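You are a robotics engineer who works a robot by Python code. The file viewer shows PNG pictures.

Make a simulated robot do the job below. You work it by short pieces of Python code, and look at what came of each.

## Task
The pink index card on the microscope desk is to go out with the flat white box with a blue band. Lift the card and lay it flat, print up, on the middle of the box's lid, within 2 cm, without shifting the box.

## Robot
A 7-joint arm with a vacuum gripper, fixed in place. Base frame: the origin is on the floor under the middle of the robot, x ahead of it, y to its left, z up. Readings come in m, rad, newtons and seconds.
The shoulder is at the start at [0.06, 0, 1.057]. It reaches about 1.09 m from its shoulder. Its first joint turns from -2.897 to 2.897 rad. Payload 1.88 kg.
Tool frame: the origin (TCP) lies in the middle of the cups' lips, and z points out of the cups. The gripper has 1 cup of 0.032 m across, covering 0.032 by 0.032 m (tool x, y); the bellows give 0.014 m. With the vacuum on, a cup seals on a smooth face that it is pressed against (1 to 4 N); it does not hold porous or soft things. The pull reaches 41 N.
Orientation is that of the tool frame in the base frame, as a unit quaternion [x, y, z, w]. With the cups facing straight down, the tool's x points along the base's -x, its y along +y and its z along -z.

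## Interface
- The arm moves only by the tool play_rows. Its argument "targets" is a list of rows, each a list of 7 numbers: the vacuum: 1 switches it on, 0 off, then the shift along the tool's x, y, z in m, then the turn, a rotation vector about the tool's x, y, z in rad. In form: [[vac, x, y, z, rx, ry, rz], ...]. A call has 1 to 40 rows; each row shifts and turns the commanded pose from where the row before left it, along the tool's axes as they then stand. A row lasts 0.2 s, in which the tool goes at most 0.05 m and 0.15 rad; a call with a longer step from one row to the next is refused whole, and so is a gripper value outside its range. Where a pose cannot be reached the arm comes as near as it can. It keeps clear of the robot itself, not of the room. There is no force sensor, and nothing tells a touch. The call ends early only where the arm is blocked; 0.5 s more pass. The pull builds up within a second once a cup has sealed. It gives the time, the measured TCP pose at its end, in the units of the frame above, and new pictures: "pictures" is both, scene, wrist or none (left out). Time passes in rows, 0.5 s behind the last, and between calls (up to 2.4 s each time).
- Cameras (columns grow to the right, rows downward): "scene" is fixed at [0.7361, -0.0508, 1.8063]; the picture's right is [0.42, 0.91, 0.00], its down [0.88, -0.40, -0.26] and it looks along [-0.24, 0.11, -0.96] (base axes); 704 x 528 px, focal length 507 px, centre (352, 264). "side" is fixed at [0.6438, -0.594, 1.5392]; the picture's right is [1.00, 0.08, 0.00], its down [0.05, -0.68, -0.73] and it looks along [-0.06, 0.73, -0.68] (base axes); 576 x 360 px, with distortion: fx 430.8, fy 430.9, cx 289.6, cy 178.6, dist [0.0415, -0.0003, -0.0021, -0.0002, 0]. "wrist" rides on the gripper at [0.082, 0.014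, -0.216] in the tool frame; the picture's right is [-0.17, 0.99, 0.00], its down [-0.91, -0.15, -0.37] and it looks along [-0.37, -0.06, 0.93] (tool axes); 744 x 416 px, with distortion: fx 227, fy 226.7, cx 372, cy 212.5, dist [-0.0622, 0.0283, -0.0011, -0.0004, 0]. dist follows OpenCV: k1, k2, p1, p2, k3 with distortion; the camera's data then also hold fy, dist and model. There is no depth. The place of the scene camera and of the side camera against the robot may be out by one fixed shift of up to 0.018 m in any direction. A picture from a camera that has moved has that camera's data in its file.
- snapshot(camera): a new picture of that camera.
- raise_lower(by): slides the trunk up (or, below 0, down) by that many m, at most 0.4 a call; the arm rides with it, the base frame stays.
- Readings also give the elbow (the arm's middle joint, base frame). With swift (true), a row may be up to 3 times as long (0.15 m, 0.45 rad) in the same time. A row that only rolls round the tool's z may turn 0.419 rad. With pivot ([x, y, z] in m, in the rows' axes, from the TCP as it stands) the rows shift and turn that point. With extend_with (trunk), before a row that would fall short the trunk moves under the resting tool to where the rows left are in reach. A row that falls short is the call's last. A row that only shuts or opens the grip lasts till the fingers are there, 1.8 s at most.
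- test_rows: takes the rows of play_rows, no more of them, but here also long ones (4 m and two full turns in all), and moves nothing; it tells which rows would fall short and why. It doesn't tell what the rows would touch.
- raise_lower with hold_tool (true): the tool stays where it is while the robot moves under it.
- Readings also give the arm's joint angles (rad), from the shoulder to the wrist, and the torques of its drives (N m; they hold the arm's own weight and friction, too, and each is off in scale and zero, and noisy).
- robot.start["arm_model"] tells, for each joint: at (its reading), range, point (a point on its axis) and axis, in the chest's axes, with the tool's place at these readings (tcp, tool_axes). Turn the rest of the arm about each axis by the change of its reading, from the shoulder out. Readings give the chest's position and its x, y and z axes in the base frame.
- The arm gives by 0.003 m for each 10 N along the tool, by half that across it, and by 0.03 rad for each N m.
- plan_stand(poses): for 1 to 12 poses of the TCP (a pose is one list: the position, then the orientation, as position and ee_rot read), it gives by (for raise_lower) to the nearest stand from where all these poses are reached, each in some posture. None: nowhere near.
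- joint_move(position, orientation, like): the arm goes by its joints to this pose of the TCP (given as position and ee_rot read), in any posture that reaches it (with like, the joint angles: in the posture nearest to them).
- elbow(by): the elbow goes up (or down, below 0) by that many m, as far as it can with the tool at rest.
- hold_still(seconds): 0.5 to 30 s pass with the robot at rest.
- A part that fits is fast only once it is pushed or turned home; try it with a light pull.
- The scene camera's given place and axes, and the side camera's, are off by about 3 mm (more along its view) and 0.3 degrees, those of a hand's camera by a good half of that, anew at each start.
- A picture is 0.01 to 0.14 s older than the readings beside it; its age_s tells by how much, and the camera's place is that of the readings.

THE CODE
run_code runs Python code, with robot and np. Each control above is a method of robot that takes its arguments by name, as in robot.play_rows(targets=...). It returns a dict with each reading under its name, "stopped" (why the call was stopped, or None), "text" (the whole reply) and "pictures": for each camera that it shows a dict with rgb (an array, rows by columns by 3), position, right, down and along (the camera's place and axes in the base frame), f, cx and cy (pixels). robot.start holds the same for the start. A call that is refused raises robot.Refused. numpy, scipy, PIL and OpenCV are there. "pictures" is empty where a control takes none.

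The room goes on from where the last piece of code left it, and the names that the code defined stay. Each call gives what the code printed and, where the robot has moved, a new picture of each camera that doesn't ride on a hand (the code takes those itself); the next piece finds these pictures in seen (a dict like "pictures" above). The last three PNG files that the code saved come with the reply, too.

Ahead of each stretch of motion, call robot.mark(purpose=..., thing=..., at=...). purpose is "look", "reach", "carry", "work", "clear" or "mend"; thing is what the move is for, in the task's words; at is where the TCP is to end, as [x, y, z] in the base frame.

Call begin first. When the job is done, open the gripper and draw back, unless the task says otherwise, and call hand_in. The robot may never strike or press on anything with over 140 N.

Request:
begin()

```text
The code runs in /workdir/runs/start0.
time: 0.0
position: [0.297, 0.2533, 1.14]
ee_rot: [0.0, 1.0, 0.0, -0.001]
joint angles: [-0.817, -0.269, 0.148, 1.801, -0.543, 1.759, 0.274]
joint torques: [0.42, -9.84, -10.88, -7.41, 0.19, 0.03, -0.04]
elbow: [0.0324, -0.0277, 1.4495]
trunk travel left (down, up): [-0.5, 0.09]
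chest position: [-0.0003, -0.0, 1.0566]
chest axes: [[1.0, 0.0, 0.0002], [0.0, 1.0, -0.0006], [-0.0002, 0.0006, 1.0]]
at 0 s; pictures: scene, side
```

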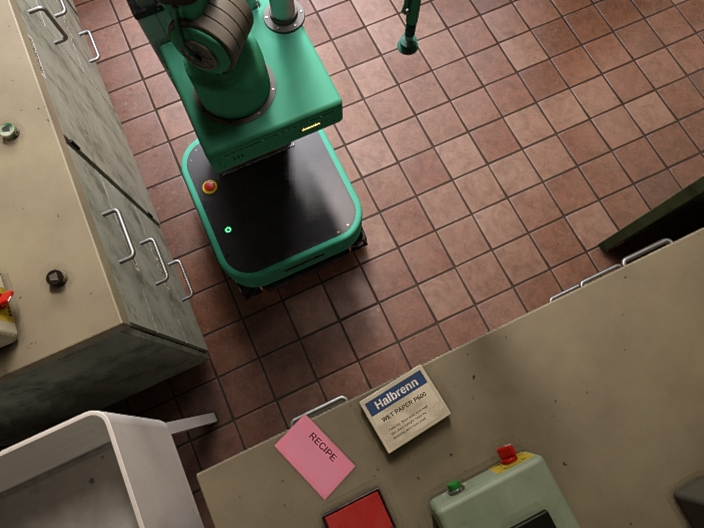

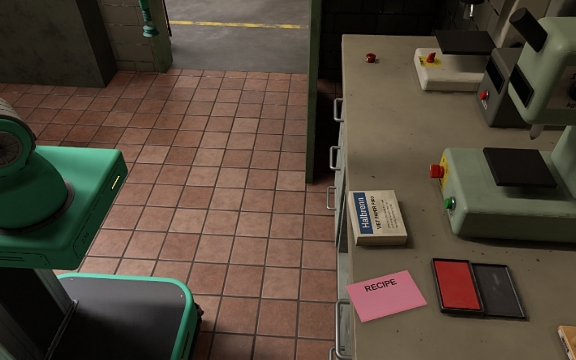

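```python
from PIL import Image
import cv2
print(robot.start.keys())
for k,v in robot.start.items():
    if k not in('pictures','text'): print(k,v)
P=robot.start['pictures']
for k,v in P.items():
    print(k,{a:b for a,b in v.items() if a!='rgb'})
Image.fromarray(P['scene']['rgb'][340:528,250:480]).resize((230*5,188*5),Image.BICUBIC).save('a.png')
Image.fromarray(P['side']['rgb'][170:340,320:470]).resize((150*6,170*6),Image.BICUBIC).save('b.png')
```

```text
dict_keys(['stopped', 'text', 'time', 'position', 'ee_rot', 'joint angles', 'joint torques', 'elbow', 'trunk travel left (down, up)', 'chest position', 'chest axes', 'pictures', 'arm_model'])
stopped None
time 0.0
position [0.297, 0.2533, 1.14]
ee_rot [0.0, 1.0, 0.0, -0.001]
joint angles [-0.817, -0.269, 0.148, 1.801, -0.543, 1.759, 0.274]
joint torques [0.42, -9.84, -10.88, -7.41, 0.19, 0.03, -0.04]
elbow [0.0324, -0.0277, 1.4495]
trunk travel left (down, up) [-0.5, 0.09]
chest position [-0.0003, -0.0, 1.0566]
chest axes [[1.0, 0.0, 0.0002], [0.0, 1.0, -0.0006], [-0.0002, 0.0006, 1.0]]
arm_model {'at': [-0.81734, -0.26913, 0.1487, 1.80083, -0.54332, 1.75929, 0.27384], 'range': [[-2.86234, 2.86234], [-1.46608, 2.05949], [-0.45379, 1.65806], [0.03491, 2.56563], [-2.86234, 2.86234], [-2.86234, 2.86234], [-3.00197, 3.00197]], 'point': [[0.0601, -0.0005, -0.1724], [0.0602, -0.0006, 0.0006], [0.0241, -0.0392, 0.1917], [0.0347, -0.0281, 0.3933], [0.1209, 0.0638, 0.4192], [0.2978, 0.2523, 0.3909], [0.2978, 0.2524, 0.3209]], 'axis': [[-0.0002, 0.0006, -1.0], [-0.7293, 0.6842, 0.0005], [-0.7293, 0.6842, 0.0005], [-0.7293, 0.6842, 0.0005], [0.6801, 0.725, -0.109], [-0.234, 0.8343, -0.4991], [-0.0003, 0.0012, -1.0]], 'slides': [False, False, False, False, False, False, False], 'tcp': [0.2977, 0.2527, 0.0849], 'tool_axes': [[-1.0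, 0.0004, 0.0003], [0.0004, 1.0, 0.0012], [-0.0003, 0.0012, -1.0]]}
scene {'position': array([ 0.7361, -0.0508,  1.8063]), 'right': array([0.4177, 0.9086, 0.    ]), 'down': array([ 0.8765, -0.403 , -0.2633]), 'along': array([-0.2392,  0.11  , -0.9647]), 'f': 506.6, 'cx': 352.0, 'cy': 264.0, 'age_s': 0.111}
wrist {'position': array([0.2147, 0.2675, 1.3565]), 'right': array([ 1.662e-01,  9.861e-01, -2.000e-04]), 'down': array([ 0.9143, -0.154 ,  0.3745]), 'along': array([ 0.3693, -0.0624, -0.9272]), 'f': 227.0, 'cx': 372.0, 'cy': 212.5, 'fy': 226.7, 'dist': array([-0.0622,  0.0283, -0.0011, -0.0004,  0.    ]), 'model': 'radial', 'age_s': 0.11}
side {'position': array([ 0.6438, -0.594 ,  1.5392]), 'right': array([0.9972, 0.0752, 0.    ]), 'down': array([ 0.0511, -0.6781, -0.7332]), 'along': array([-0.0551,  0.7311, -0.68  ]), 'f': 430.8, 'cx': 289.6, 'cy': 178.6, 'fy': 430.9, 'dist': array([ 0.0415, -0.0003, -0.0021, -0.0002,  0.    ]), 'model': 'radial', 'age_s': 0.094}
at 0 s; pictures: a.png, b.png
```

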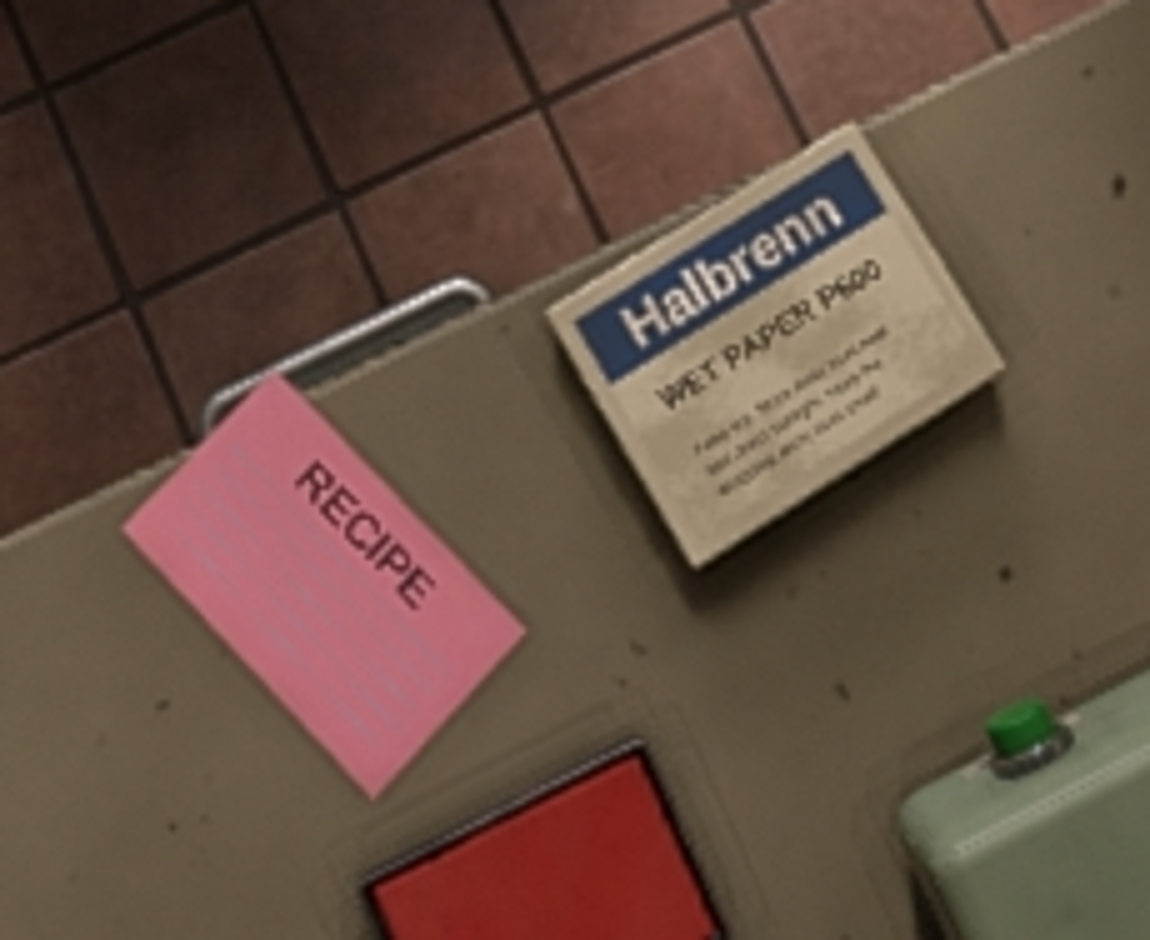

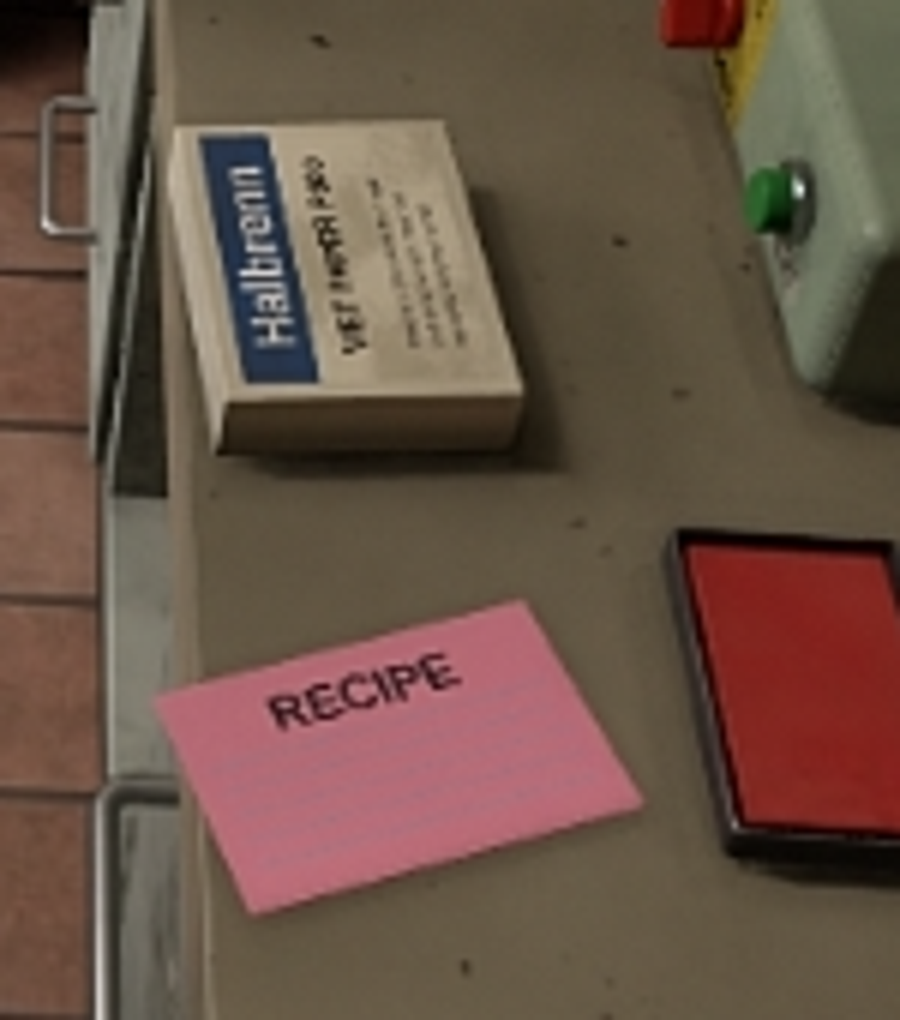

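```python
def ray(c,uv):
    K=np.array([[c['f'],0,c['cx']],[0,c.get('fy',c['f']),c['cy']],[0,0,1]])
    d=np.array(c.get('dist',np.zeros(5)),float)
    n=cv2.undistortPointsIter(np.array([[uv]],float),K,d,None,None,(3,50,1e-9))[0,0] if hasattr(cv2,'undistortPointsIter') else cv2.undistortPoints(np.array([[uv]],float),K,d)[0,0]
    r=n[0]*np.array(c['right'])+n[1]*np.array(c['down'])+np.array(c['along'])
    return np.array(c['position']),r/np.linalg.norm(r)
def tri(rays):
    A=np.zeros((3,3));b=np.zeros(3)
    for o,d in rays:
        M=np.eye(3)-np.outer(d,d);A+=M;b+=M@o
    p=np.linalg.solve(A,b)
    return p,[np.linalg.norm(np.cross(p-o,d)) for o,d in rays]
def proj(c,p):
    K=np.array([[c['f'],0,c['cx']],[0,c.get('fy',c['f']),c['cy']],[0,0,1]])
    d=np.array(c.get('dist',np.zeros(5)),float)
    R=np.array([c['right'],c['down'],c['along']])
    q=(np.atleast_2d(p)-c['position'])@R.T
    return cv2.projectPoints(q,np.zeros(3),np.zeros(3),K,d)[0][:,0]
def onz(c,uv,z):
    o,d=ray(c,uv);return o+d*(z-o[2])/d[2]
sa=lambda p:(250+p[0]/5-.5,340+p[1]/5-.5)
sb=lambda p:(320+p[0]/6-.5,170+p[1]/6-.5)
cardA=[(277,368),(527,631),(373,800),(122,527)]
cardB=[(153,698),(524,599),(645,804),(252,915)]
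boxA=[(548,312),(853,122),(1005,367),(697,568)]
boxB=[(229,401),(175,127),(442,121),(524,393)]
res={}
for n,A,B in(('card',cardA,cardB),('box',boxA,boxB)):
    ps=[]
    for a,b in zip(A,B):
        p,e=tri([ray(P['scene'],sa(a)),ray(P['side'],sb(b))]);ps.append(p);print(n,p.round(4),np.round(e,4))
    ps=np.array(ps);res[n]=ps
    print(ps.mean(0),np.linalg.norm(ps-np.roll(ps,1,0),axis=1))
Image.fromarray(P['wrist']['rgb']).resize((1488,832),Image.BICUBIC).save('w.png')
Image.fromarray(P['side']['rgb']).resize((1440,900),Image.BICUBIC).save('b.png')
Image.fromarray(P['scene']['rgb']).resize((1408,1056),Image.BICUBIC).save('a.png')
```

```text
card [ 0.715  -0.1359  0.8484] [0.0027 0.0027]
card [ 0.8336 -0.0907  0.8495] [0.0029 0.0029]
card [ 0.8605 -0.162   0.85  ] [0.0035 0.0035]
card [ 0.7418 -0.2074  0.8503] [0.0028 0.0028]
[ 0.78771866 -0.14899797  0.84955697] [0.07633022 0.12693214 0.07624619 0.12704929]
box [ 0.7388 -0.0388  0.8763] [0.002 0.002]
box [0.7245 0.0892 0.8763] [0.0023 0.0023]
box [0.8224 0.0998 0.8762] [0.0027 0.0027]
box [ 0.8367 -0.0276  0.876 ] [0.003 0.003]
[0.78061111 0.03064865 0.87617547] [0.09858184 0.12876194 0.09842729 0.12826656]
at 0 s; pictures: w.png, b.png, a.png
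```

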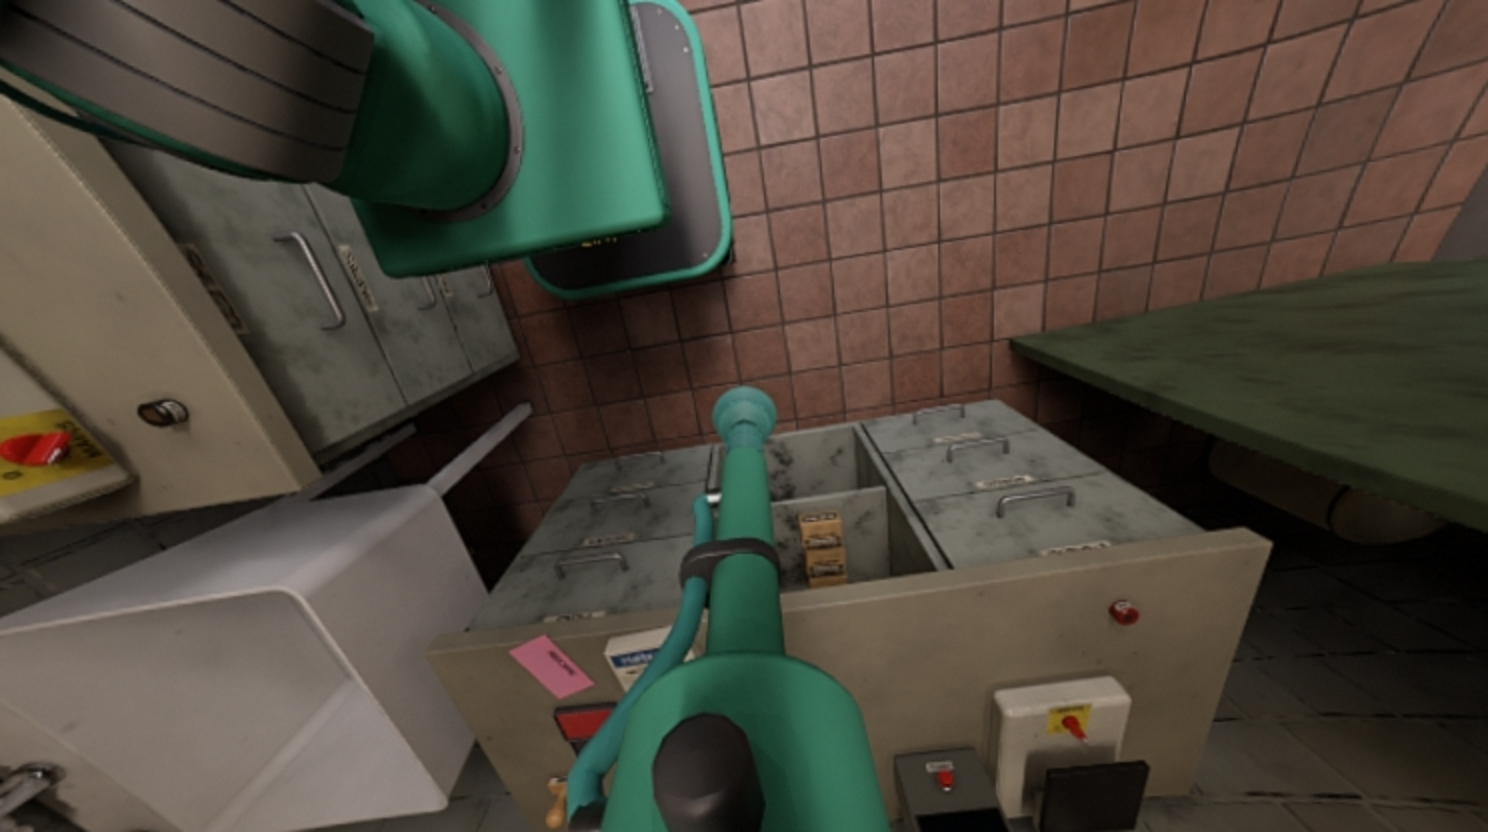

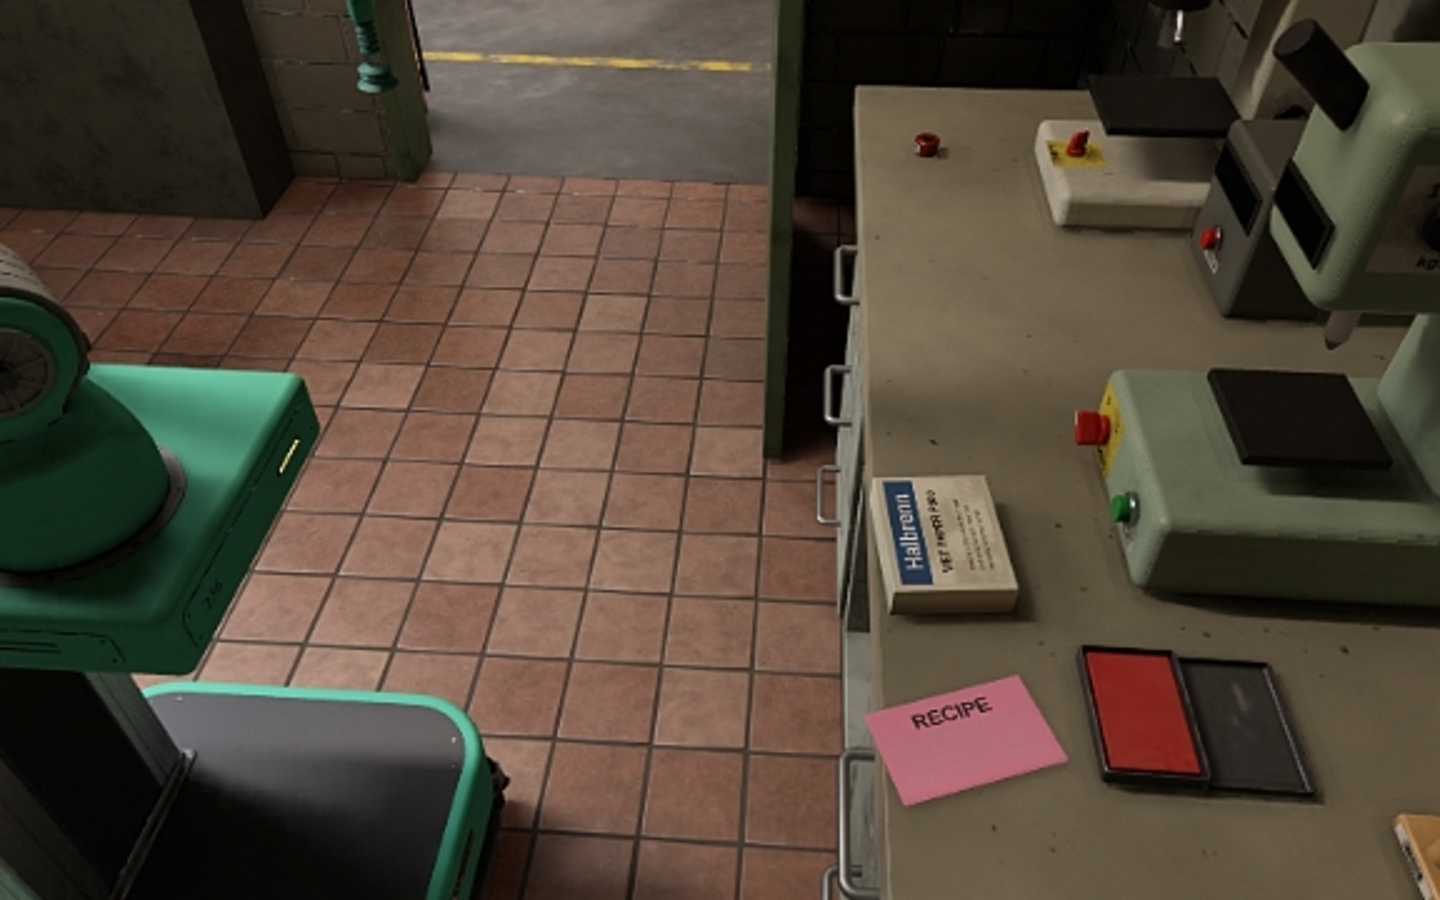

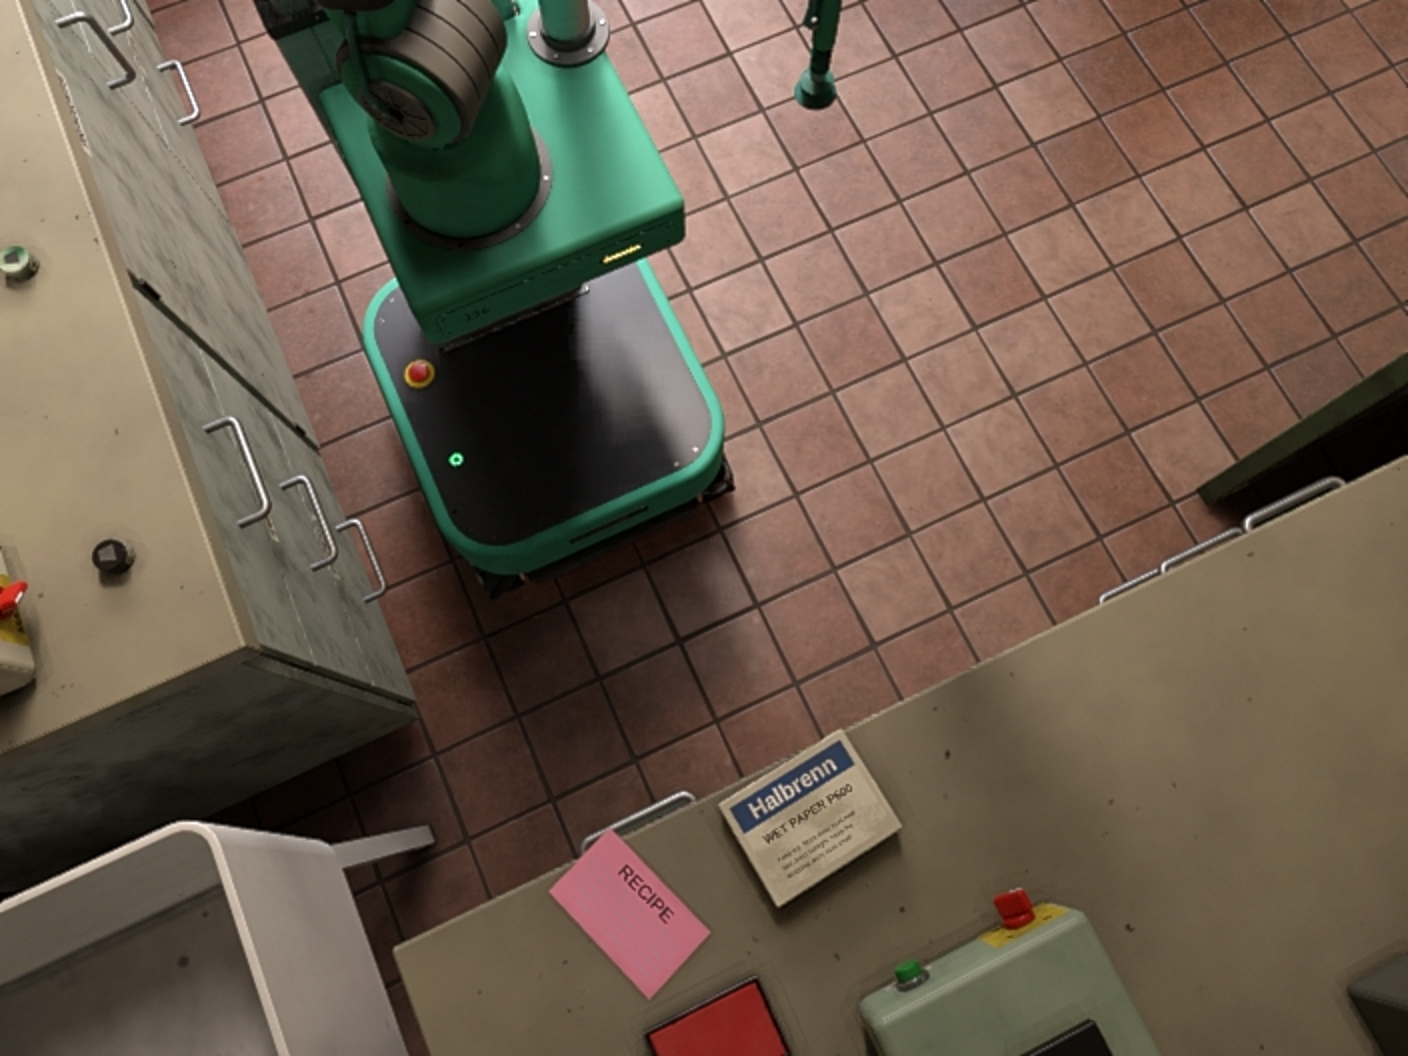

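```python
tcp=np.array(robot.start['position'])
th=np.linspace(0,2*np.pi,40)
ring=tcp+0.016*np.c_[np.cos(th),np.sin(th),0*th]
def crop(c,x0,y0,w,h,s,pts=None):
    im=np.array(Image.fromarray(c['rgb'][y0:y0+h,x0:x0+w]).resize((w*s,h*s),Image.BICUBIC))
    if pts is not None:
        for u in proj(c,pts):
            cv2.circle(im,(int(round((u[0]-x0+.5)*s)),int(round((u[1]-y0+.5)*s))),2,(255,255,0),-1)
    return im
a=crop(P['scene'],380,10,60,60,12,ring);b=crop(P['side'],120,0,60,60,12,ring)
Image.fromarray(np.hstack([a,b])).save('a.png')
Image.fromarray(crop(P['wrist'],235,295,130,80,10,np.vstack([res['card'],res['box']]))).save('w.png')
Image.fromarray(crop(P['wrist'],340,175,64,64,12,ring)).save('b.png')
print(proj(P['scene'],tcp),proj(P['side'],tcp),proj(P['wrist'],tcp))
```

```text
[[412.23537551  48.72758736]] [[154.69966169  35.14620556]] [[371.72499091 208.9378692 ]]
at 0 s; pictures: a.png, w.png, b.png
```

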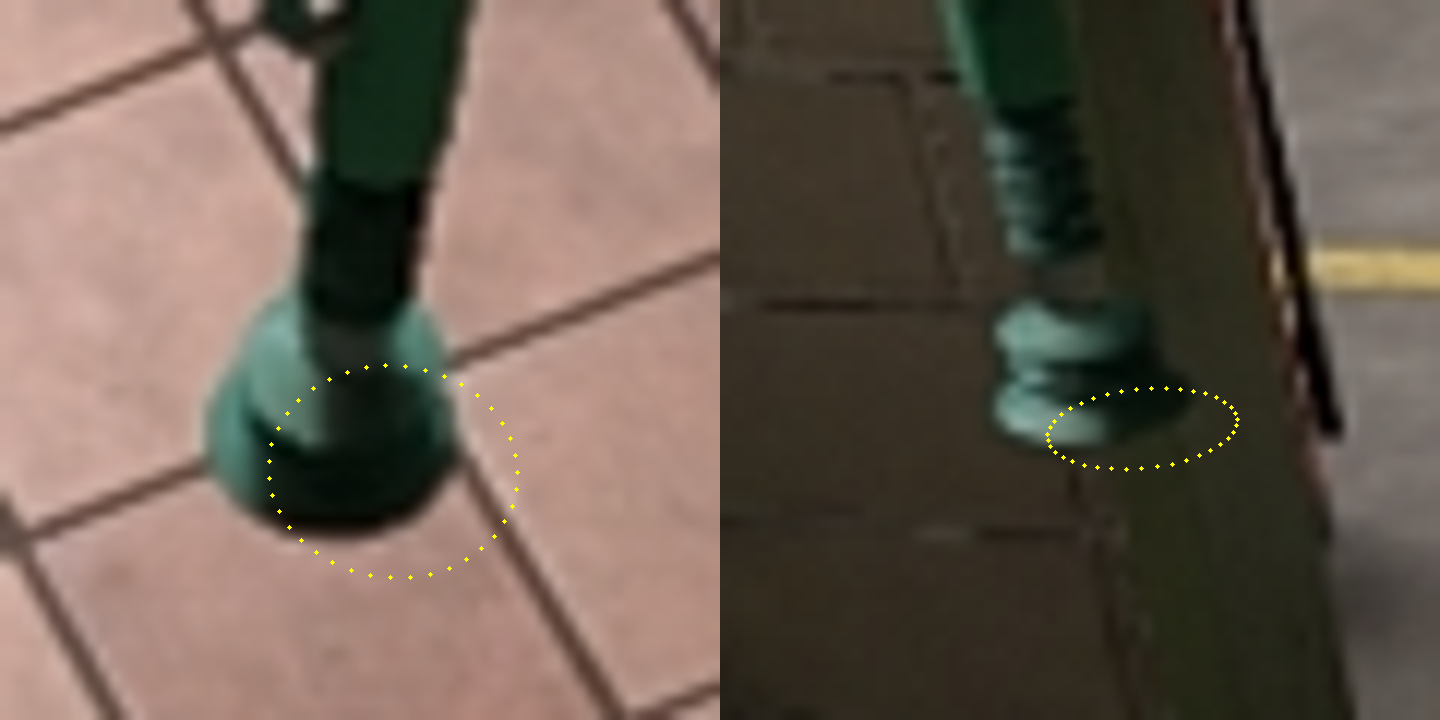

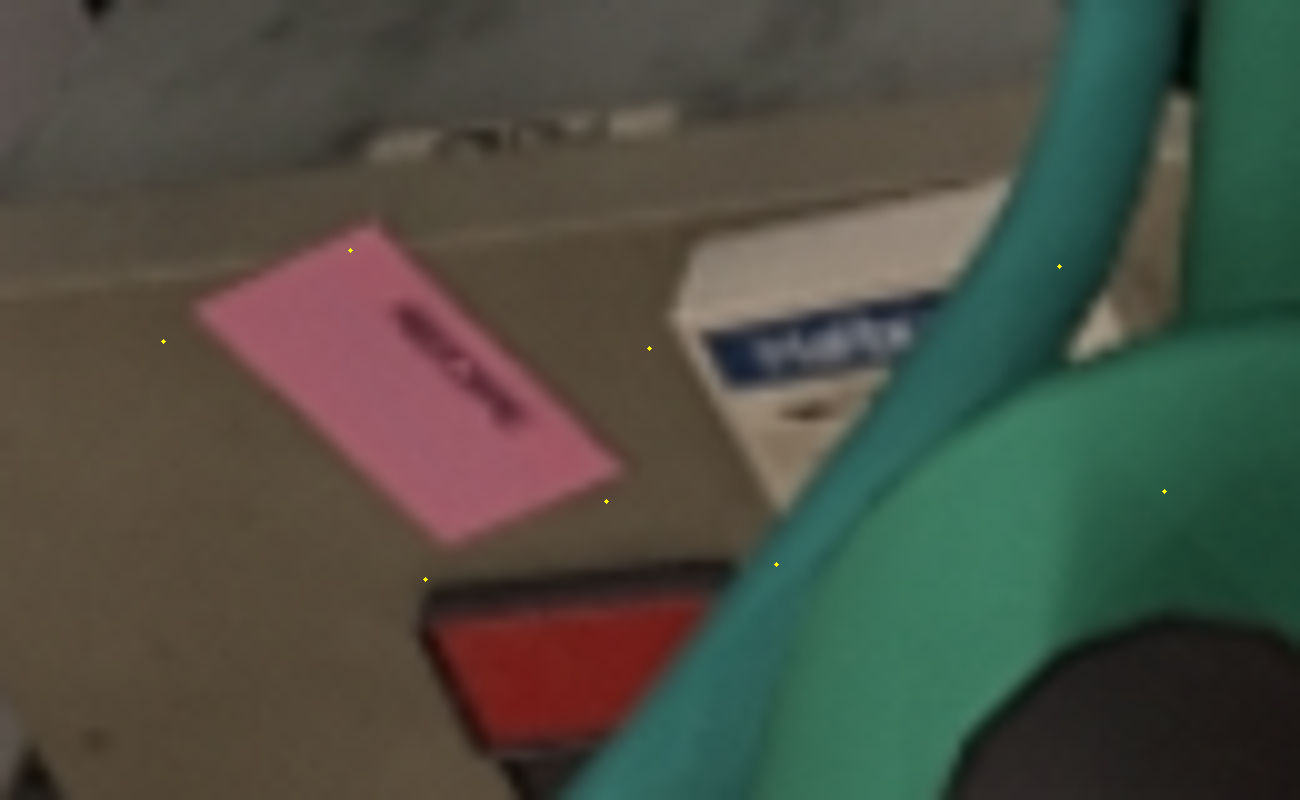

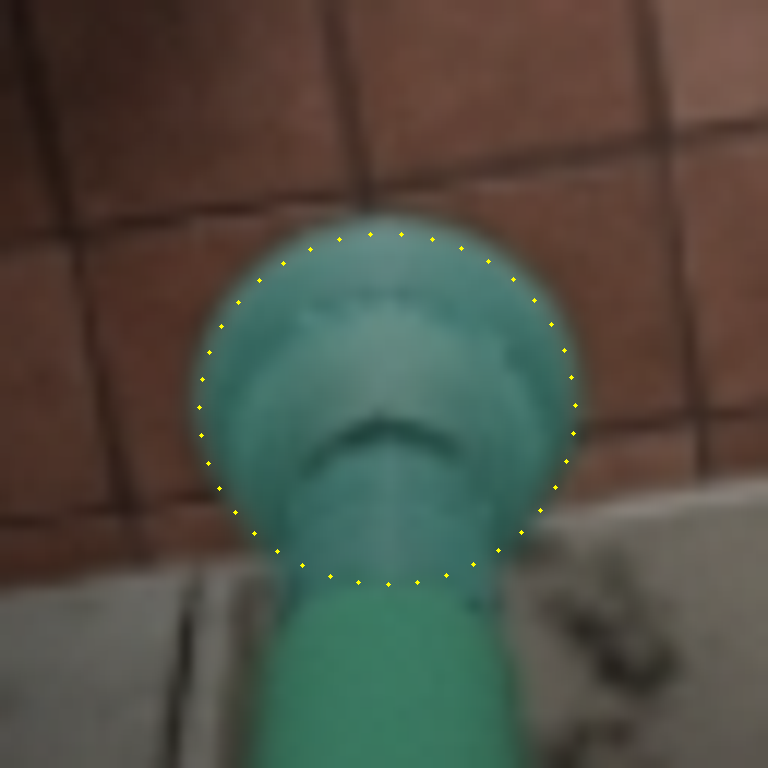

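```python
cupA=(380+331/12-.5,10+433/12-.5);cupB=(120+372/12-.5,0+405/12-.5)
p,e=tri([ray(P['scene'],cupA),ray(P['side'],cupB)]);print(p,e,tcp-p)
# machine points
for n,a,b in [('green',(908/2,970/2),(1120/2.5,507/2.5)),('red',(1013/2,905/2),(1088/2.5,427/2.5)),('base corner',(1075/2,908/2),(1118/2.5,372/2.5))]:
    print(n,tri([ray(P['scene'],a),ray(P['side'],b)]))
for y in (0.03,0.1,0.15):
  for n,uv in (('eyepiece',(1275/2.5,45/2.5)),('head front',(1272/2.5,225/2.5)),('head low',(1320/2.5,305/2.5))):
    o,d=ray(P['side'],uv);print(y,n,(o+d*(y-o[1])/d[1]).round(3))
from scipy.spatial.transform import Rotation as Rot
Rd=np.diag([-1.,1,-1])
def Ry(deg): return Rot.from_euler('z',deg,degrees=True).as_matrix()@Rd
def q(deg): return Rot.from_matrix(Ry(deg)).as_quat().tolist()
for a,b in((0,75),(-37,38),(-75,0)):
    print(robot.plan_stand(poses=[[0.795,-0.145,0.845]+q(a),[0.795,-0.145,0.95]+q(a),[0.788,0.035,0.87]+q(b),[0.788,0.035,1.0]+q(b)])['text'])
```

```text
[0.29272024 0.24552299 1.14711011] [np.float64(0.0005413492747532917), np.float64(0.0005413492747534537)] [ 0.00427976  0.00777701 -0.00711011]
green (array([0.92520864, 0.04854073, 0.89592407]), [np.float64(0.002561707039593166), np.float64(0.002561707039593381)])
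red (array([0.91851689, 0.15423805, 0.8896576 ]), [np.float64(0.002473156182179824), np.float64(0.0024731561821801137)])
base corner (array([0.93849966, 0.19035059, 0.92553083]), [np.float64(0.0015861988498376432), np.float64(0.0015861988498377336)])
0.03 eyepiece [0.906 0.03  1.286]
0.03 head front [0.944 0.03  1.173]
0.03 head low [0.994 0.03  1.114]
0.1 eyepiece [0.936 0.1   1.258]
0.1 head front [0.977 0.1   1.132]
0.1 head low [1.034 0.1   1.067]
0.15 eyepiece [0.957 0.15  1.238]
0.15 head front [1.001 0.15  1.103]
0.15 head low [1.062 0.15  1.033]
by: None
by: None
by: None
at 0 s; pictures: scene, side
```

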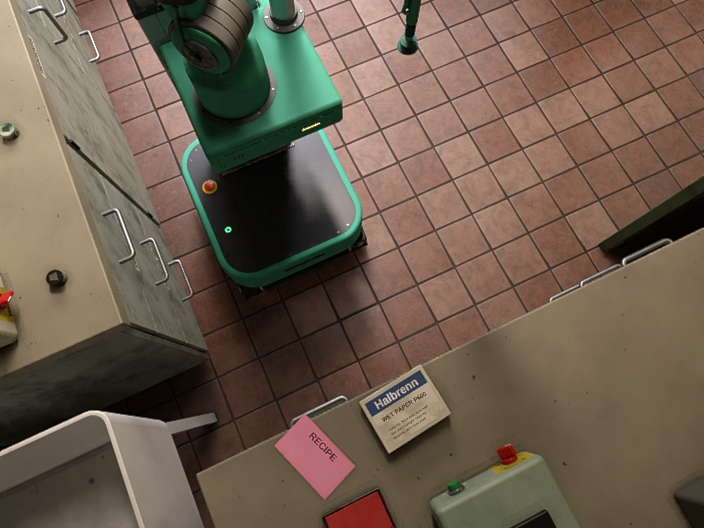

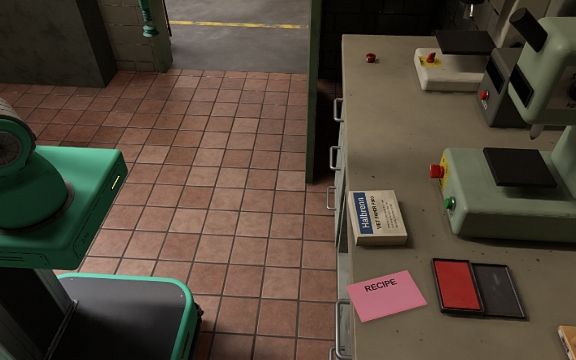

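```python
for pos in ([0.793,-0.142,0.84],[0.793,-0.142,0.90],[0.785,0.038,0.865],[0.785,0.038,0.95],[0.77,-0.15,0.84],[0.75,-0.15,0.84],[0.75,0.03,0.865],[0.7,0,0.9]):
    print(pos,[robot.plan_stand(poses=[pos+q(a)])['text'] for a in (0,75,-75)])
def rows_to(p0,R0,wps,vac):
    rows=[]
    for i,(p,R) in enumerate(wps):
        d=R0.T@(np.array(p)-p0);r=Rot.from_matrix(R0.T@R).as_rotvec()
        rows.append([vac[i] if hasattr(vac,'__len__') else vac]+d.tolist()+r.tolist());p0=np.array(p);R0=R
    return rows
R0=Rot.from_quat(robot.start['ee_rot']).as_matrix()
print(robot.test_rows(targets=rows_to(tcp,R0,[([0.76,-0.13,0.95],Ry(0)),([0.793,-0.142,0.9],Ry(0)),([0.793,-0.142,0.84],Ry(0))],0))['text'])
```

```text
[0.793, -0.142, 0.84] ['by: None', 'by: None', 'by: None']
[0.793, -0.142, 0.9] ['by: None', 'by: None', 'by: None']
[0.785, 0.038, 0.865] ['by: 0.0', 'by: 0.0', 'by: 0.0']
[0.785, 0.038, 0.95] ['by: None', 'by: None', 'by: None']
[0.77, -0.15, 0.84] ['by: 0.0', 'by: 0.0', 'by: 0.0']
[0.75, -0.15, 0.84] ['by: 0.0', 'by: 0.0', 'by: 0.0']
[0.75, 0.03, 0.865] ['by: 0.0', 'by: 0.0', 'by: 0.0']
[0.7, 0, 0.9] ['by: 0.0', 'by: 0.0', 'by: 0.0']
every row is in reach
at 0 s; pictures: scene, side
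```

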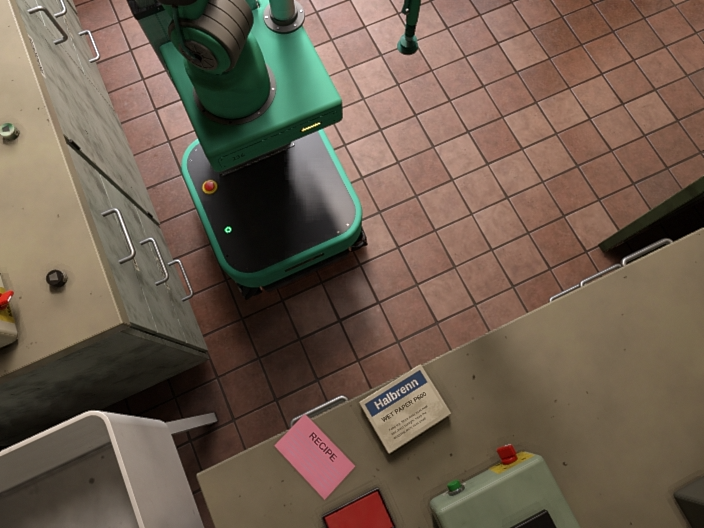

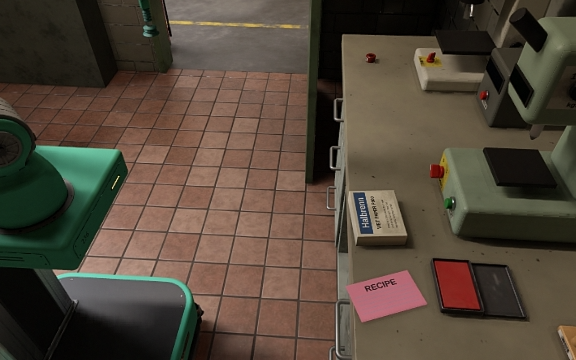

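```python
shift=tcp-p
C=res['card'].mean(0)+shift;B=res['box'].mean(0)+shift
print(C,B)
print('door',onz(P['scene'],(603,250),0))
def bez(ctrl,n,y0,y1,yr=(0,1)):
    ctrl=np.array(ctrl,float);t=np.linspace(0,1,400)
    from math import comb
    k=len(ctrl)-1
    c=sum(comb(k,i)*((1-t)**(k-i)*t**i)[:,None]*ctrl[i] for i in range(k+1))
    s=np.r_[0,np.cumsum(np.linalg.norm(np.diff(c,axis=0),axis=1))];s/=s[-1]
    u=np.arange(1,n+1)/n;u=u*u*(3-2*u)
    out=[]
    for ui in u:
        w=np.clip((ui-yr[0])/(yr[1]-yr[0]),0,1)
        out.append((np.array([np.interp(ui,s,c[:,j]) for j in range(3)]),Ry(y0+(y1-y0)*w)))
    return out
H=np.array([C[0]-0.004,C[1],C[2]+0.06])
w1=bez([tcp,[0.55,0.05,1.06],[0.75,-0.125,0.98],H],24,0,0)
r1=rows_to(tcp,R0,w1,0);print(max(np.linalg.norm(r[1:4]) for r in r1))
rest=[(C+[0,0,-0.008],Ry(0)),(C+[0,0,0.04],Ry(0)),(C+[-0.005,0.03,0.075],Ry(10)),(B+[0,-0.02,0.05],Ry(70)),(B+[0,0,0.03],Ry(75)),(B+[0,0,-0.005],Ry(75)),(B+[0,0,0.04],Ry(75)),(B+[-0.12,0,0.14],Ry(75))]
print(robot.test_rows(targets=rows_to(tcp,R0,w1+rest,0))['text'])
print(robot.test_rows(targets=rows_to(tcp,R0,w1+[(C+[0.01,0,0.06],Ry(0)),(C+[0.02,0,0.06],Ry(0)),(C+[0.03,0,0.06],Ry(0))],0))['text'])
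```

```text
[ 0.79199842 -0.14122096  0.84244687] [0.78489087 0.03842566 0.86906536]
door [ 6.29564790e-01  1.02705165e+00 -2.22044605e-16]
0.04250937208210279
every row is in reach
would fall short: row 27 (row 27: the arm is stretched; short by 0.005 m and 0.0 rad; the last pose is in reach with the trunk moved by 0.05 m; with extend_with the robot looks for a place from which the rows are in reach)
at 0 s; pictures: scene, side
```

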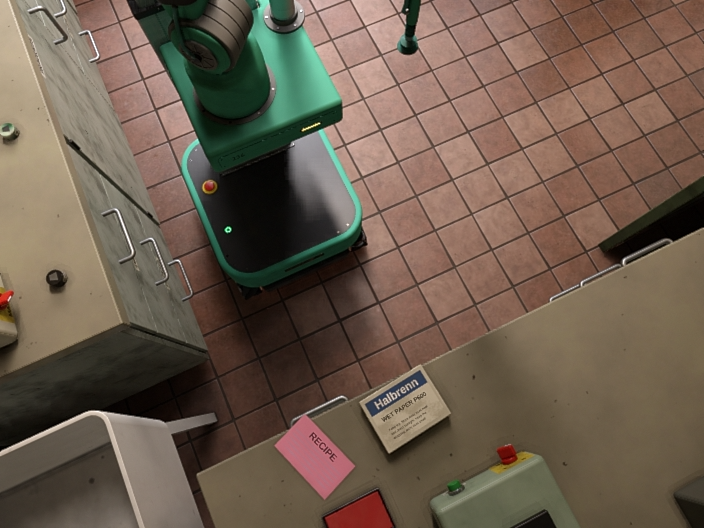

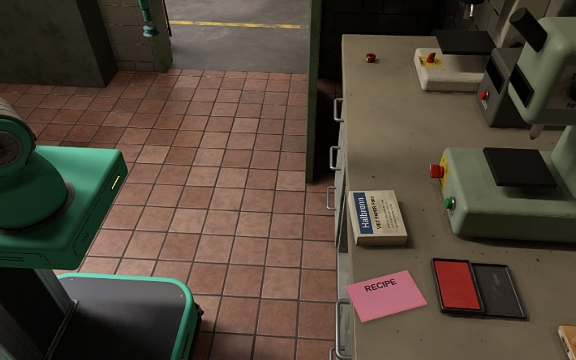

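```python
robot.mark(purpose='reach',thing='pink index card',at=C.round(3).tolist())
o1=robot.play_rows(targets=r1,pictures='both')
print(o1['text'])
print(o1['pictures'].keys())
W1=o1['pictures']['wrist']
im=crop(W1,230,90,360,250,4,np.vstack([res['card'],res['box']])+shift)
Image.fromarray(im).save('w.png')
```

```text
time: 6.0
position: [0.7886, -0.1417, 0.9054]
ee_rot: [0.0, 1.0, 0.0, -0.001]
joint angles: [0.192, 1.004, 0.021, 0.7, -0.517, 1.698, -0.709]
joint torques: [0.2, -41.1, -19.3, -7.34, 0.09, 0.03, -0.07]
elbow: [0.4125, -0.067, 1.2341]
joints allow a turn about the tool's z of: [3.665, -2.269]
trunk travel left (down, up): [-0.5, 0.09]
chest position: [0.0005, 0.0004, 1.0561]
chest axes: [[1.0, 0.0, -0.0012], [0.0, 1.0, 0.0], [0.0012, 0.0, 1.0]]
dict_keys(['scene', 'wrist'])
at 6 s; pictures: scene, side, w.png
```

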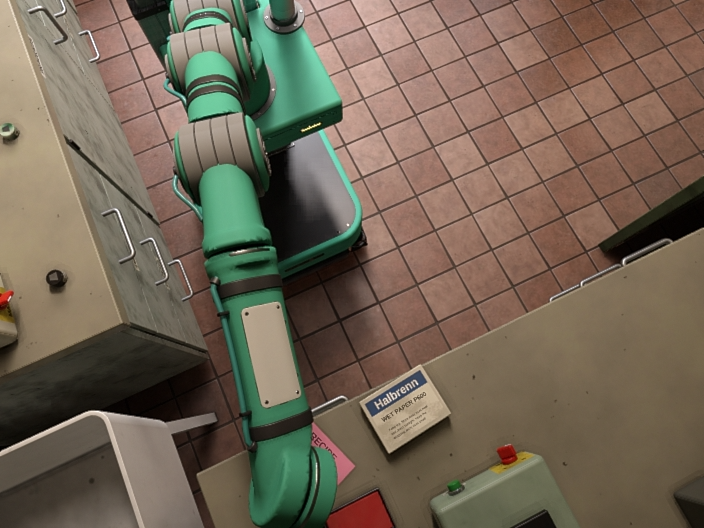

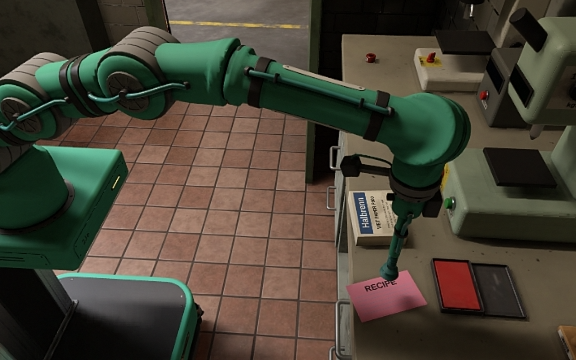

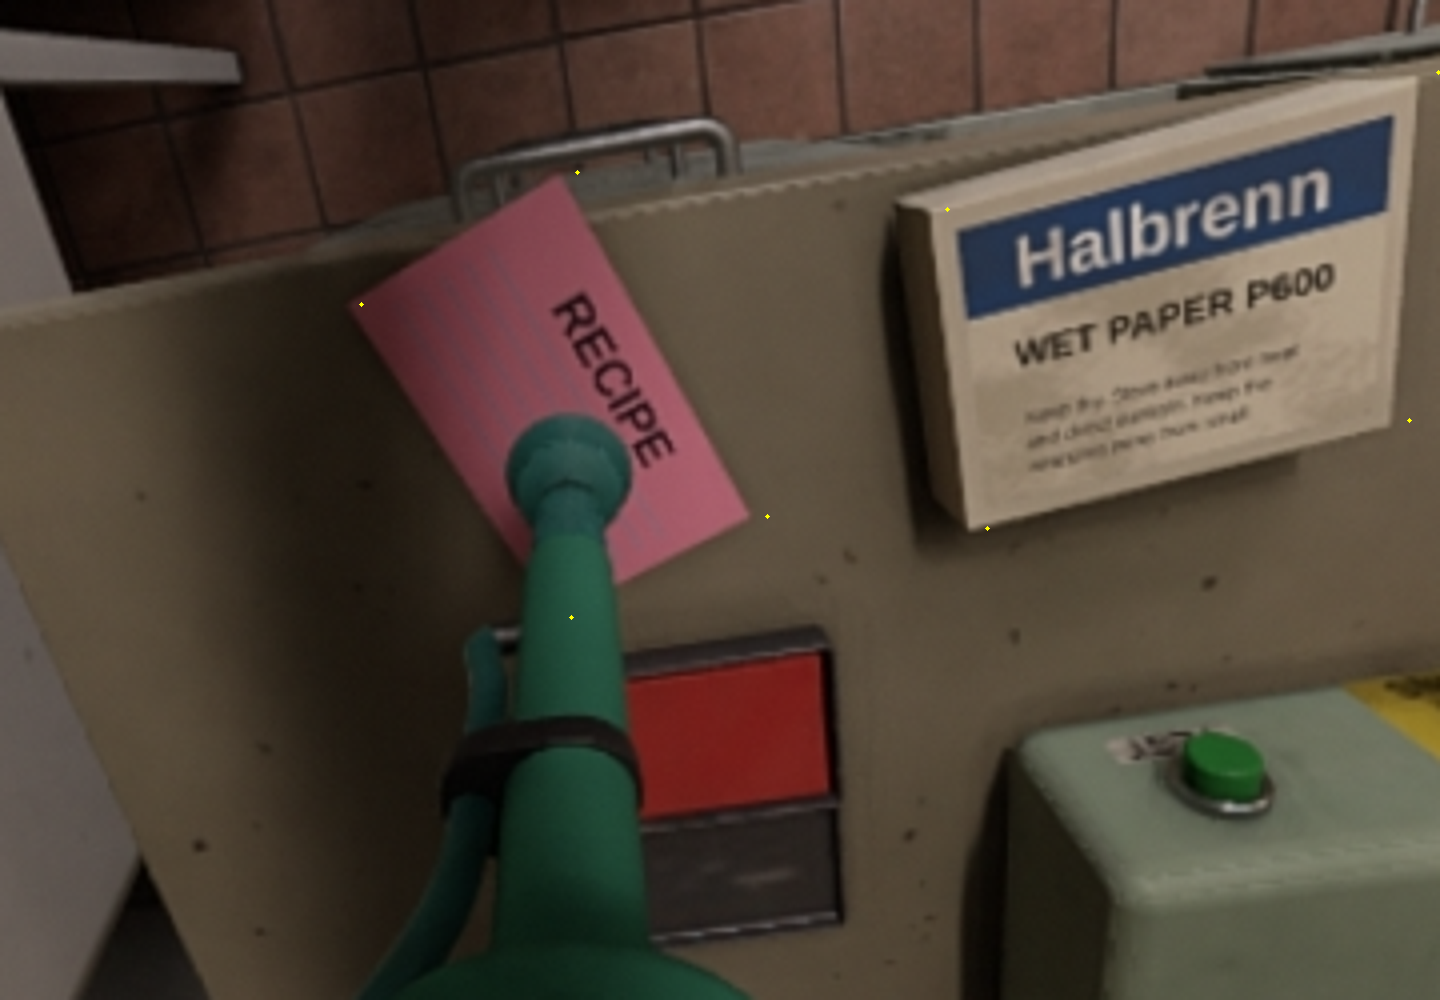

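```python
from scipy.optimize import least_squares
sw=lambda p:(230+p[0]/4-.5,90+p[1]/4-.5)
sw0=lambda p:(235+p[0]/10-.5,295+p[1]/10-.5)
cardW={0:(562,173),1:(751,515),3:(346,304)}
boxW={0:(930,210),1:(1417,77),2:(1391,425),3:(970,530)}
cardW0={0:(372,221),1:(626,467),2:(451,548),3:(192,309)}
def rect(x,y,z,a,L,Wd):
    u=np.array([np.cos(a),np.sin(a),0]);v=np.array([-np.sin(a),np.cos(a),0]);c=np.array([x,y,z])
    return np.array([c-u*L/2+v*Wd/2,c+u*L/2+v*Wd/2,c+u*L/2-v*Wd/2,c-u*L/2-v*Wd/2])
def pert(c,dp,dr,local=False):
    c=dict(c);M=np.array([c['right'],c['down'],c['along']])
    M2=Rot.from_rotvec(dr).as_matrix()@M
    c['position']=np.array(c['position'])+(M.T@dp if local else dp)
    c['right'],c['down'],c['along']=M2
    return c
S1=seen['side'];tcp1=np.array(o1['position'])
ring1=tcp1+0.016*np.c_[np.cos(th),np.sin(th),0*th]
def cams(x):
    return (pert(P['scene'],x[12:15]+x[15:18],x[18:21]),pert(P['side'],x[12:15]+x[21:24],x[24:27]),pert(W1,x[27:30],x[30:33],True),pert(P['wrist'],x[27:30],x[30:33],True))
def f(x):
    cr=rect(*x[0:6]);br=rect(*x[6:12]);a,b,w,w0=cams(x);r=[]
    r+=list(((proj(a,cr)-[sa(p) for p in cardA])/.4).ravel());r+=list(((proj(b,cr)-[sb(p) for p in cardB])/.4).ravel())
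    r+=list(((proj(a,br)-[sa(p) for p in boxA])/.4).ravel());r+=list(((proj(b,br)-[sb(p) for p in boxB])/.4).ravel())
    for i,p in cardW.items(): r+=list((proj(w,cr[i])[0]-sw(p))/.4)
    for i,p in boxW.items(): r+=list((proj(w,br[i])[0]-sw(p))/.4)
    for i,p in cardW0.items(): r+=list((proj(w0,cr[i])[0]-sw0(p))/.7)
    r+=list((proj(a,tcp)[0]-cupA)/.8);r+=list((proj(b,tcp)[0]-cupB)/.8)
    r+=list(x[12:15]/.01)+list(x[15:18]/.003)+list(x[18:21]/.004)+list(x[21:24]/.003)+list(x[24:27]/.004)+list(x[27:30]/.0015)+list(x[30:33]/.0025)
    r+=[(x[4]-.127)/.0005,(x[5]-.0762)/.0005]
    return np.array(r)
x0=np.r_[C,np.radians(21),.127,.076,B,np.radians(96),.128,.098,shift,np.zeros(18)]
s=least_squares(f,x0,x_scale=0.01);X=s.x
sd=np.sqrt(np.diag(np.linalg.inv(s.jac.T@s.jac)))
np.set_printoptions(suppress=True,precision=4,linewidth=150)
print(X[:12],sd[:12],X[12:],s.fun.round(1),sep='\n')
print(np.degrees(X[3]),np.degrees(X[9]))
cA,cB,cW,_=cams(X);cB['rgb']=S1['rgb']
Image.fromarray(crop(cB,335,235,110,95,10,np.vstack([ring1,rect(*X[:6])]))).save('b.png')
```

```text
[ 0.7932 -0.1453  0.8404  0.3616  0.1273  0.0765  0.7865  0.035   0.868   1.6785  0.1289  0.099 ]
[0.0013 0.0014 0.0018 0.0031 0.0004 0.0003 0.0013 0.0013 0.0018 0.0026 0.0006 0.0005]
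[ 0.0056  0.0021 -0.0046 -0.0002  0.0017 -0.0017 -0.0028 -0.0009 -0.0036  0.0007 -0.0015  0.0012  0.0008 -0.0014 -0.0009  0.001   0.0003 -0.0001
  0.0039 -0.      0.0017]
[-0.5  0.2 -0.2 -0.3  0.1 -0.8  0.2  0.4  0.1 -0.8 -0.3  0.4  0.4  0.6  0.2  0.1  0.1  0.6 -0.2  0.3  0.4 -0.1 -0.1 -0.4 -0.8 -0.4 -0.2  0.2  0.3
  0.   0.3 -0.1 -0.6 -0.2 -0.1  0.2  1.1 -0.3  0.   0.2  0.2 -0.1 -0.3 -0.2 -0.1  0.1  0.4  0.8  0.   0.9 -0.4  0.1  0.1  0.4  0.7  0.1 -0.1 -0.
  0.6  0.2 -0.5 -0.1  0.6 -0.6 -0.7 -0.2 -0.9  0.2 -0.5  0.4  0.2 -0.3 -0.2  0.7  0.2 -0.1  1.6 -0.   0.7  0.6  0.7]
20.718639126147483 96.17201530400114
at 6 s; pictures: b.png
```

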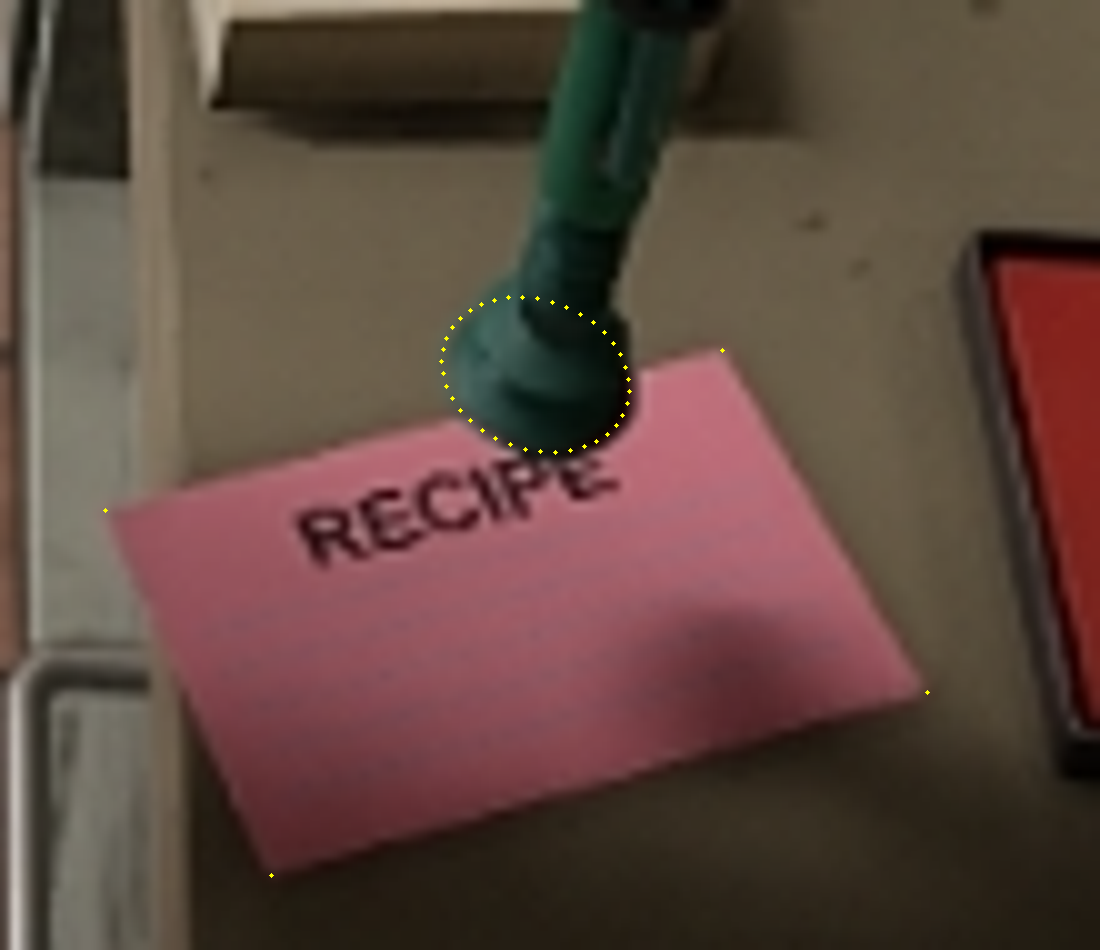

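```python
C=X[0:3].copy();B=X[6:9].copy()
G=C+[0,0,-0.006]
def cur(o): return np.array(o['position']),Rot.from_quat(o['ee_rot']).as_matrix()
p0,Rc=cur(o1)
w=[(np.array([p0[0]+(G[0]-p0[0])*a,p0[1]+(G[1]-p0[1])*a,z]),Rc) for a,z in((.3,0.896),(.8,0.877),(1,0.859),(1,0.848),(1,0.842),(1,0.8378),(1,G[2]),(1,G[2]),(1,G[2]))]
r2=rows_to(p0,Rc,w,[0,0,0,0,0,1,1,1,1])
print(robot.test_rows(targets=r2)['text'])
robot.mark(purpose='reach',thing='pink index card',at=G.round(3).tolist())
o2=robot.play_rows(targets=r2,pictures='both');print(o2['text'])
W2=o2['pictures']['wrist']
Image.fromarray(crop(W2,270,110,240,200,5,rect(*X[:6]))).save('w.png')
S2=robot.snapshot(camera='side')['pictures']['side'];cB['rgb']=S2['rgb']
ringat=lambda p:np.array(p)+0.016*np.c_[np.cos(th),np.sin(th),0*th]
Image.fromarray(crop(cB,335,235,110,95,10,np.vstack([ringat(o2['position']),rect(*X[:6])]))).save('b.png')
```

```text
every row is in reach
time: 7.8
position: [0.7932, -0.1438, 0.8371]
ee_rot: [0.0, 1.0, -0.001, 0.003]
joint angles: [0.194, 1.037, 0.086, 0.721, -0.454, 1.538, -0.644]
joint torques: [-0.23, -24.62, -9.69, -2.85, 0.39, 0.03, -0.06]
elbow: [0.4227, -0.0705, 1.2092]
joints allow a turn about the tool's z of: [3.665, -2.269]
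trunk travel left (down, up): [-0.5, 0.09]
chest position: [-0.0, 0.0004, 1.0563]
chest axes: [[1.0, -0.0001, -0.0003], [0.0001, 1.0, -0.0002], [0.0003, 0.0002, 1.0]]
at 8 s; pictures: scene, side, w.png, b.png
```

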